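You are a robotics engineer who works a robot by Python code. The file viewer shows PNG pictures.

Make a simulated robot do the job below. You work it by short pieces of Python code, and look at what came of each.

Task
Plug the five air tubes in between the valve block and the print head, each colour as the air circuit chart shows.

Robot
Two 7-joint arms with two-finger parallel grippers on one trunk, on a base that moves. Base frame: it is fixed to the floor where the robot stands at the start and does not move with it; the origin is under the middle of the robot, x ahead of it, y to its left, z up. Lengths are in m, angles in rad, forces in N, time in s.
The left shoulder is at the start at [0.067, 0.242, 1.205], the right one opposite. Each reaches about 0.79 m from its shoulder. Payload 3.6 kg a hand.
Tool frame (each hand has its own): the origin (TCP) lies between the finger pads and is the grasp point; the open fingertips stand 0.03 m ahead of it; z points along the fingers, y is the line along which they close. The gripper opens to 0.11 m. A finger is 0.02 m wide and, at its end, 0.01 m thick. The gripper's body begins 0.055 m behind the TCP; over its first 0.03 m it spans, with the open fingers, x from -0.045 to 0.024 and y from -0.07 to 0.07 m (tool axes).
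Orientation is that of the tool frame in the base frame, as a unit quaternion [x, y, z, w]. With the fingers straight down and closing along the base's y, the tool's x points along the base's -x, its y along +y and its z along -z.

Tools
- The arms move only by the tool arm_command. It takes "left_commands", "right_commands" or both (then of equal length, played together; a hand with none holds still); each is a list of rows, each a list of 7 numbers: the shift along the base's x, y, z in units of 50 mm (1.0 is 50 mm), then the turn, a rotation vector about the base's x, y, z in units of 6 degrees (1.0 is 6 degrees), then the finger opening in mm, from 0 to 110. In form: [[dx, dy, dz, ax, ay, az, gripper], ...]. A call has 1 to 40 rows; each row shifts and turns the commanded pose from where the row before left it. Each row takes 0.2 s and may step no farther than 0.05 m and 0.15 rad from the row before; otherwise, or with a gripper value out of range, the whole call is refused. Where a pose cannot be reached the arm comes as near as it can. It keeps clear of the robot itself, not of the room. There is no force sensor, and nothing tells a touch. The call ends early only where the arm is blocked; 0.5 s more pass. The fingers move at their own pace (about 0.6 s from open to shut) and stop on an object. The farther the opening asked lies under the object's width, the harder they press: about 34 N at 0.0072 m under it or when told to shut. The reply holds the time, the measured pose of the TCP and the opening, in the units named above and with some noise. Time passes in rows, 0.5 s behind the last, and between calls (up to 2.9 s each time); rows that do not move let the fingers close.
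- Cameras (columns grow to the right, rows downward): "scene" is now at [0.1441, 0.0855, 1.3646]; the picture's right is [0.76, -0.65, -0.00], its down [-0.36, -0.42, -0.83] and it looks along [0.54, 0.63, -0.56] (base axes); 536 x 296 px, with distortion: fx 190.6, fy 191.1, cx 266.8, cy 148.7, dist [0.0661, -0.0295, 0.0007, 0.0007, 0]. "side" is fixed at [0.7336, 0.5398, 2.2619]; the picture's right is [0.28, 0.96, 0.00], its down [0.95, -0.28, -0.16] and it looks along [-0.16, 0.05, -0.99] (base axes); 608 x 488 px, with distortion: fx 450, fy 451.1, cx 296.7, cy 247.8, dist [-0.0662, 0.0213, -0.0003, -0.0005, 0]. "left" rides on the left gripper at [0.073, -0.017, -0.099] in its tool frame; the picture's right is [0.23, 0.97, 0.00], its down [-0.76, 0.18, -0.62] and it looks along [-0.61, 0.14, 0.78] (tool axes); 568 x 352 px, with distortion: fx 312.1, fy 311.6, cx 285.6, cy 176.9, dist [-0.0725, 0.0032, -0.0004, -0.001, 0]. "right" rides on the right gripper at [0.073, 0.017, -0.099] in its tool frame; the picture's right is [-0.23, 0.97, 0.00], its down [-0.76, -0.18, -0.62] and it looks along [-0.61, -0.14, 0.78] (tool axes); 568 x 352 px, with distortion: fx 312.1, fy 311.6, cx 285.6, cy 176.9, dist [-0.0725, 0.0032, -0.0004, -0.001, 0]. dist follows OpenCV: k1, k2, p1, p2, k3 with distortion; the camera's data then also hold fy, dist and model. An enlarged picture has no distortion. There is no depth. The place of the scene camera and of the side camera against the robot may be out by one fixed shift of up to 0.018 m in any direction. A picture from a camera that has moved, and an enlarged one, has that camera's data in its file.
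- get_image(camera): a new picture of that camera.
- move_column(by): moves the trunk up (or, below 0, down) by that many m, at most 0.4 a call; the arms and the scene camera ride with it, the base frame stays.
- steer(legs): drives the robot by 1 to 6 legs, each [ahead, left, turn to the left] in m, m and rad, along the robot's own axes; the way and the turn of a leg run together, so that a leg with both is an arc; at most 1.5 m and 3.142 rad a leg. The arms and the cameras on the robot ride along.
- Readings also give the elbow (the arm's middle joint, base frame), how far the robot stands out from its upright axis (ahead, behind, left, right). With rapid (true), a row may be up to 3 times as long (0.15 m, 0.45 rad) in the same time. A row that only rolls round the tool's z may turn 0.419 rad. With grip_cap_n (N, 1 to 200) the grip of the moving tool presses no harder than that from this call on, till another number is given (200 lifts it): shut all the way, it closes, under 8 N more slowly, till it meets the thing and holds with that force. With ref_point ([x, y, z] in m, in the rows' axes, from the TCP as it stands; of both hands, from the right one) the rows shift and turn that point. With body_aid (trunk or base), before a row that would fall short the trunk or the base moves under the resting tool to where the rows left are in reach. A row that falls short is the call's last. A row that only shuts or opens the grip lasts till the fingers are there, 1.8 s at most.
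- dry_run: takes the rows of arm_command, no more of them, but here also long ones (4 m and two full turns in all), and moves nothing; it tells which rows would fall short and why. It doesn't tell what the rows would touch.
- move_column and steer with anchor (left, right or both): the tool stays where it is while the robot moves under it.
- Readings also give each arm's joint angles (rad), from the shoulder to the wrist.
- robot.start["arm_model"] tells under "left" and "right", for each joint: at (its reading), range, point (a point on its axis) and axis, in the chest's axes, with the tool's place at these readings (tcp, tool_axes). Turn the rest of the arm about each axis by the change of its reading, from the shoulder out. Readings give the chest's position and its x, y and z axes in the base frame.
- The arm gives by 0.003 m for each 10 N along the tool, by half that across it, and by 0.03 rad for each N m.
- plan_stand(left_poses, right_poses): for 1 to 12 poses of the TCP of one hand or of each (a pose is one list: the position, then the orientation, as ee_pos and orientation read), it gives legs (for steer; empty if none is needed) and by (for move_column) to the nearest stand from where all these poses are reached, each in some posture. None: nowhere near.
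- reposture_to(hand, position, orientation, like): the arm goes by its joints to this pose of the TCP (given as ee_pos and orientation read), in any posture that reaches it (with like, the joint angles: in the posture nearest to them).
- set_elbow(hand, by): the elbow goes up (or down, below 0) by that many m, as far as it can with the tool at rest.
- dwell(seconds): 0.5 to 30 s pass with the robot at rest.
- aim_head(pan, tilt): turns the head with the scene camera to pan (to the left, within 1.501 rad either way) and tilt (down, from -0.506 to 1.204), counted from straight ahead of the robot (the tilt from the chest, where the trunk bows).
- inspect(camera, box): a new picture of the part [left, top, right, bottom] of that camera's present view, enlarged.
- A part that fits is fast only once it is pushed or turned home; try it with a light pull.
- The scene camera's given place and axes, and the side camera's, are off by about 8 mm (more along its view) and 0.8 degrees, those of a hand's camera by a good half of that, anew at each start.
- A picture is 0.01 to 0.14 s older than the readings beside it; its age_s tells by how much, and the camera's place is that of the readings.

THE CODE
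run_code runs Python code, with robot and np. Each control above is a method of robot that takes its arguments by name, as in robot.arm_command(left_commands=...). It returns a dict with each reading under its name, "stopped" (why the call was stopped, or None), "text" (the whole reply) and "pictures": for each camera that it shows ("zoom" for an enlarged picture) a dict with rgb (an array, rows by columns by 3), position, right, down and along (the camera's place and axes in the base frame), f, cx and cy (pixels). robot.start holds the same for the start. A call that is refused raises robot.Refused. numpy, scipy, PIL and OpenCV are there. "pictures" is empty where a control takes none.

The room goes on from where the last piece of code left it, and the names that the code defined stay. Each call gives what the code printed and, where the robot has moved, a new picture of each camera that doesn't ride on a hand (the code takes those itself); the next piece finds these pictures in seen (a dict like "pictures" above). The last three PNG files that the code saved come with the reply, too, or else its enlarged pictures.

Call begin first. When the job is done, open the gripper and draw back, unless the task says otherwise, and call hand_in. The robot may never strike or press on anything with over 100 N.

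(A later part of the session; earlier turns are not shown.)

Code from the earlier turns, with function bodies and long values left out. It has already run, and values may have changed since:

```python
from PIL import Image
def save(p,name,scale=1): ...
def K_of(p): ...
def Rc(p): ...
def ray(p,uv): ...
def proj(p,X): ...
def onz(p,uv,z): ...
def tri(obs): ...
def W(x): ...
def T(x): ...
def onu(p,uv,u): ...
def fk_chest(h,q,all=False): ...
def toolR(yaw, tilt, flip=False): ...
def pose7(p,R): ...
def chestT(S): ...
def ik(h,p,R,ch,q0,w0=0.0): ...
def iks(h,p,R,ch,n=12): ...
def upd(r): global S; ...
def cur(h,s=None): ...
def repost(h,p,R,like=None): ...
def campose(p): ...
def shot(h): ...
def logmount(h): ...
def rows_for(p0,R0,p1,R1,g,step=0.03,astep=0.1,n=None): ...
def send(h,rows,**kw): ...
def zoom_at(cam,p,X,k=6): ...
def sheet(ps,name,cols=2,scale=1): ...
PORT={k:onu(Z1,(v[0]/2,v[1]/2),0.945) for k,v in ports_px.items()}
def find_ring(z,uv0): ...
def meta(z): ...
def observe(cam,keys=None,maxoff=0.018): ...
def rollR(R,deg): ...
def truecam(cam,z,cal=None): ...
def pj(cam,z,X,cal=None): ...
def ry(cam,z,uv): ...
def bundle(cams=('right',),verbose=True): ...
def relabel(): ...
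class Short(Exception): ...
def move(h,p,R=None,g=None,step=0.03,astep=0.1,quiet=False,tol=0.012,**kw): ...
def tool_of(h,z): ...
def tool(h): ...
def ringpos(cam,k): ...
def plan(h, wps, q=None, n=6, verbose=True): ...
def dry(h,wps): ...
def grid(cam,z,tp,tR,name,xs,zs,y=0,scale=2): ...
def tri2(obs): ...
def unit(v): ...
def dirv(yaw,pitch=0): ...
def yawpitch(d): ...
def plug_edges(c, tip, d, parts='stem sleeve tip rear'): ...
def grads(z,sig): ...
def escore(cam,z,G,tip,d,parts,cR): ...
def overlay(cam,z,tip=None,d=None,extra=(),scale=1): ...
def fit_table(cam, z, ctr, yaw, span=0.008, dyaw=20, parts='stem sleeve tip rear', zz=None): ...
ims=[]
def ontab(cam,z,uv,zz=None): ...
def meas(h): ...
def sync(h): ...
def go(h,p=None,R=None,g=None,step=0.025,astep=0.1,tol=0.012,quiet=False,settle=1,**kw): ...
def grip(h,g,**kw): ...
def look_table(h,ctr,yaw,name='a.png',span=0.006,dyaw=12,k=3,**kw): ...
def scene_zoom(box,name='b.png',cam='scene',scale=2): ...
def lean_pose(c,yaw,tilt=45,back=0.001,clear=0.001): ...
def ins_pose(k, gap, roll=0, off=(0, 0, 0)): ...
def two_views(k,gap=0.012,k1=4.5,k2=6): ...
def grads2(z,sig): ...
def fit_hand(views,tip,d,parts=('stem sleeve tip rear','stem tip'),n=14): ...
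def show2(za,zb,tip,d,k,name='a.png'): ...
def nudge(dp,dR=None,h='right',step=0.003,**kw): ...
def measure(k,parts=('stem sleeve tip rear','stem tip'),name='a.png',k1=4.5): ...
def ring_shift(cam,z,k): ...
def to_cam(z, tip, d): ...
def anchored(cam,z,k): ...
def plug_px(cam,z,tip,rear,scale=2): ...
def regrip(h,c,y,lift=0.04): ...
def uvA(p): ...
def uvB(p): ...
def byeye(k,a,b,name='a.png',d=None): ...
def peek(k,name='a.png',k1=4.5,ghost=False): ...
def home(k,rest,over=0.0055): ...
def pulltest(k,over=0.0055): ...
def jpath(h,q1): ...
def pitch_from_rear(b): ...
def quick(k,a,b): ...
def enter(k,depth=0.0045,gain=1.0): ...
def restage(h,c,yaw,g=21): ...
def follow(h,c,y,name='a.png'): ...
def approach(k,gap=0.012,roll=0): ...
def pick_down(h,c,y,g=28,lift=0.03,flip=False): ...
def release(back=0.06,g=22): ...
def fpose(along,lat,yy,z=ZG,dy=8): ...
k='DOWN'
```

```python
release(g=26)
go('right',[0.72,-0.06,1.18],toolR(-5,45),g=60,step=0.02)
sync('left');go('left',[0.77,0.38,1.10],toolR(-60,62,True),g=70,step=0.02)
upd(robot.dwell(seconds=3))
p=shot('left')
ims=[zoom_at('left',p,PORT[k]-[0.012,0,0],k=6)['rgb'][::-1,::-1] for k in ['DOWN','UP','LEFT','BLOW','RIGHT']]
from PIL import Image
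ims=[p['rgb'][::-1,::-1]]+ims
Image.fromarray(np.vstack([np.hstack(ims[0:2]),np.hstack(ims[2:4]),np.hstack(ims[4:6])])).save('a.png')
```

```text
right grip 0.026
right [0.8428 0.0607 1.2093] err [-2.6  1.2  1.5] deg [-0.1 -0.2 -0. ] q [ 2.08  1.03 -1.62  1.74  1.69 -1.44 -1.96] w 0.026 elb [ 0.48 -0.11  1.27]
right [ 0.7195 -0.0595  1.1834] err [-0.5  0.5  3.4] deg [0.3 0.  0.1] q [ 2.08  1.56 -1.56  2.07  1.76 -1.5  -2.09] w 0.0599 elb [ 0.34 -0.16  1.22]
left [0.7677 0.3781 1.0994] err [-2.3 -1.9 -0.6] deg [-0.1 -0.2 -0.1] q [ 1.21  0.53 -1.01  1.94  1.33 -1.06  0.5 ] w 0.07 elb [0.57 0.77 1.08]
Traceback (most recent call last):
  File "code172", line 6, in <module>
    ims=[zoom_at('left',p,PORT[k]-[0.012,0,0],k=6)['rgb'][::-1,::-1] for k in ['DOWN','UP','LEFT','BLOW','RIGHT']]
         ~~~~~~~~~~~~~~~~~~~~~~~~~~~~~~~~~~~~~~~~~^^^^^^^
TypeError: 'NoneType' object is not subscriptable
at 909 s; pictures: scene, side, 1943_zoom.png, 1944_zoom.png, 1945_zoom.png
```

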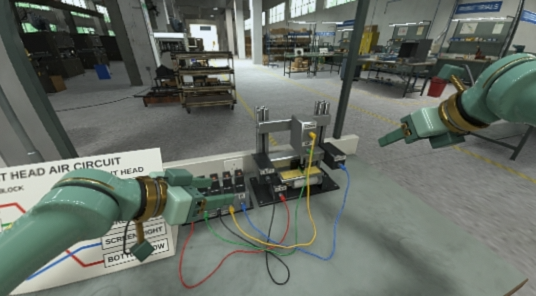

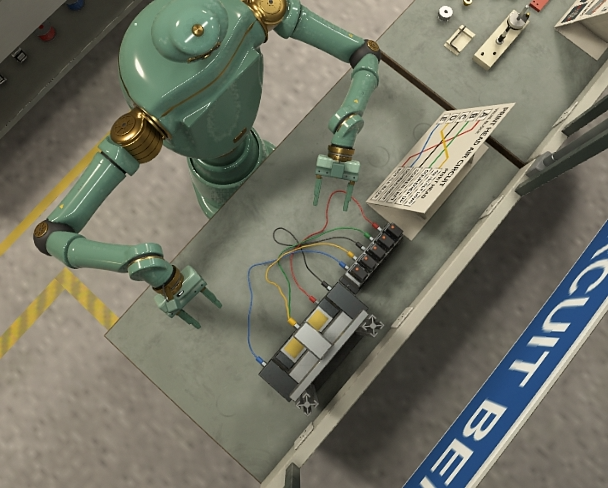

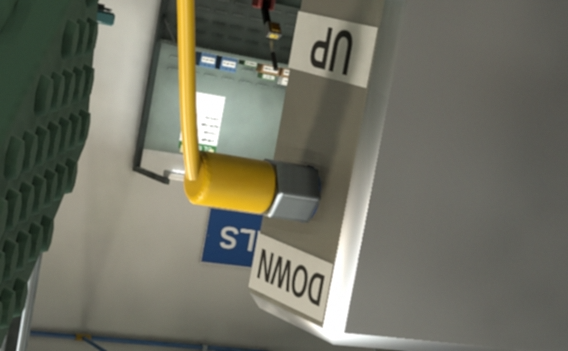

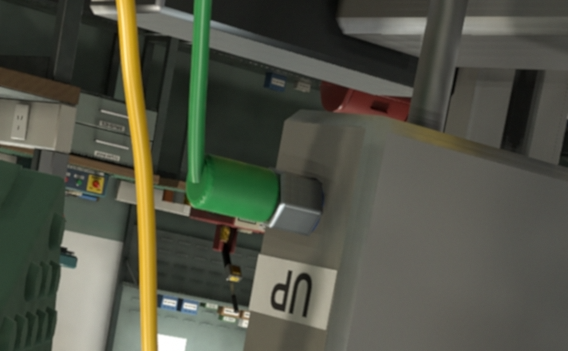

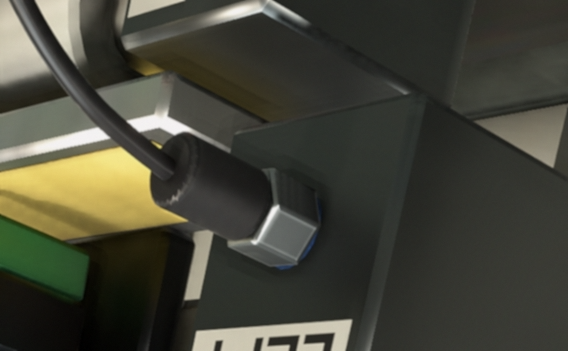

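```python
zr=zoom_at('left',p,PORT['RIGHT']-[0.012,0,0],k=6)
go('left',[0.77,0.50,1.06],toolR(-55,60,True),step=0.02,quiet=True)
go('left',[0.775,0.52,0.995],toolR(-52,57,True),g=90,step=0.015)
p=shot('left')
ims=[zr['rgb'][::-1,::-1]]
for q,kk in [(PORT['BLOW'],6),((PORT['A']+PORT['B'])/2,5),((PORT['D']),4.5)]:
    z=zoom_at('left',p,q-[0.012,0,0],k=kk);ims.append(z['rgb'][::-1,::-1] if z else np.zeros_like(p['rgb']))
h=min(i.shape[0] for i in ims);w=min(i.shape[1] for i in ims);ims=[i[:h,:w] for i in ims]
Image.fromarray(np.vstack([np.hstack(ims[0:2]),np.hstack(ims[2:4])])).save('a.png')
```

```text
left [0.7729 0.5179 0.9926] err [-2.1 -2.1 -2.4] deg [-0.4 -0.3 -0.4] q [ 0.93  0.89 -0.96  1.99  1.34 -0.83  0.24] w 0.0897 elb [0.48 0.86 1.07]
at 912 s; pictures: scene, side, a.png
```

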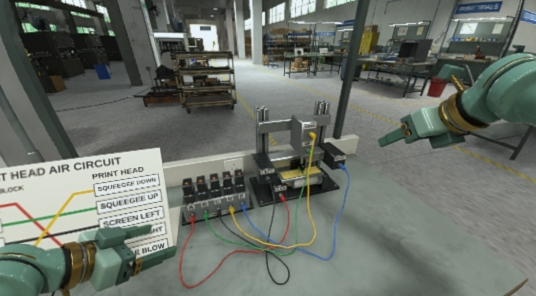

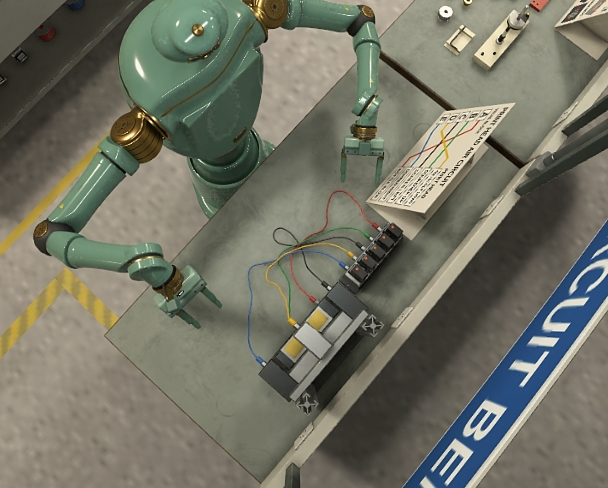

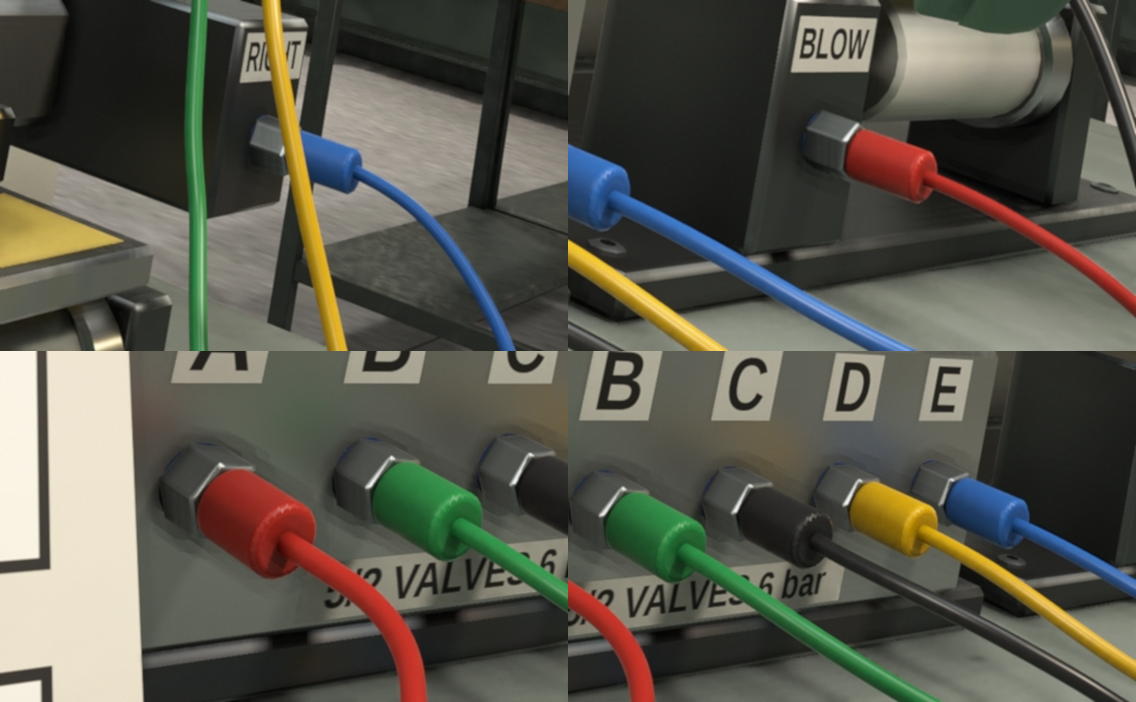

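```python
go('left',[0.72,0.60,1.05],toolR(-45,58,True),step=0.02,quiet=True)
go('left',[0.66,0.80,1.12],toolR(-20,58,True),step=0.02)
go('right',[0.66,-0.10,1.18],toolR(-10,45),g=90,step=0.02)
upd(robot.aim_head(pan=-0.15,tilt=0.75))
upd(robot.dwell(seconds=3))
z=scene_zoom([0,40,230,210],'a.png');z=scene_zoom([190,20,420,220],'b.png')
```

```text
left [0.6604 0.7957 1.1193] err [ 0.4 -4.3 -0.7] deg [-0.2 -0.1 -0. ] q [ 0.89  2.06 -0.94  2.32  1.82 -0.27  0.07] w 0.0897 elb [0.24 0.92 1.31]
right [ 0.6588 -0.1003  1.183 ] err [-1.2 -0.3  3. ] deg [ 0.1 -0.   0.1] q [ 2.11  1.76 -1.49  2.17  1.84 -1.61 -2.1 ] w 0.0899 elb [ 0.28 -0.16  1.19]
at 922 s; pictures: scene, side, a.png, b.png
```

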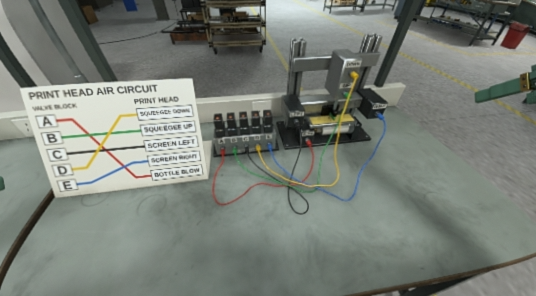

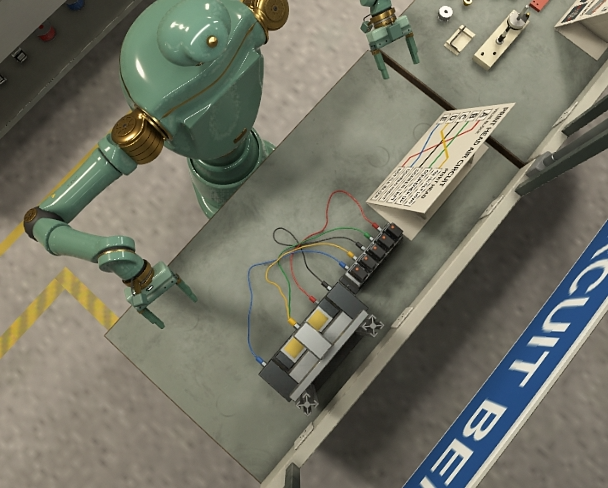

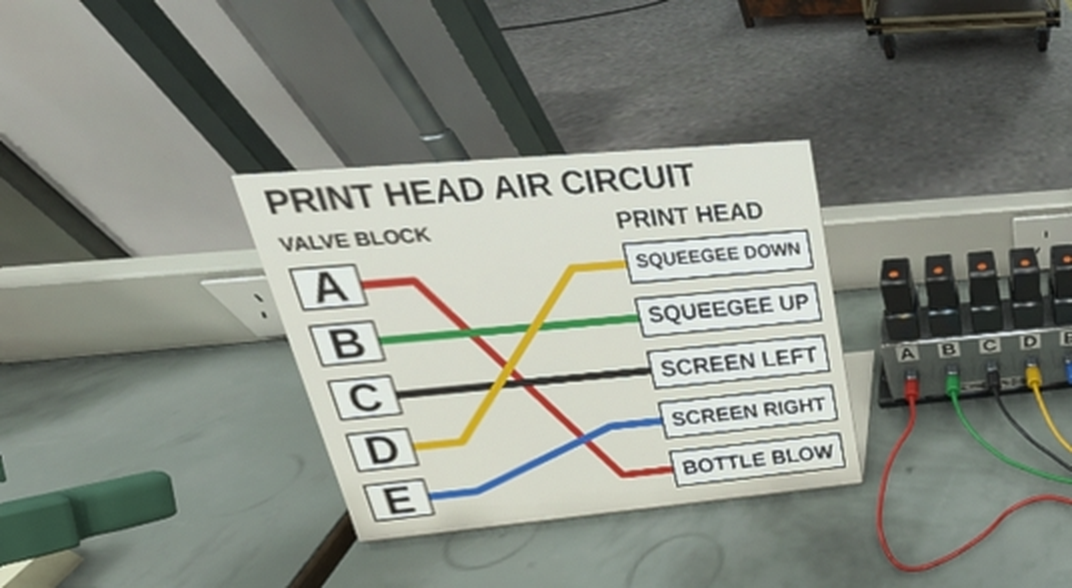

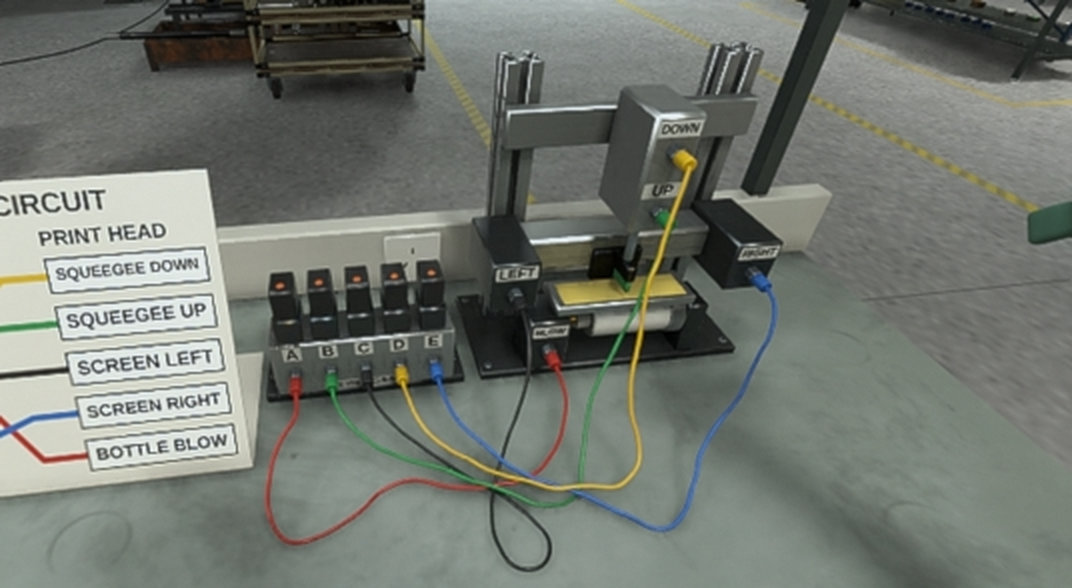

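Request:
hand_in()

```text
Handed in.
```

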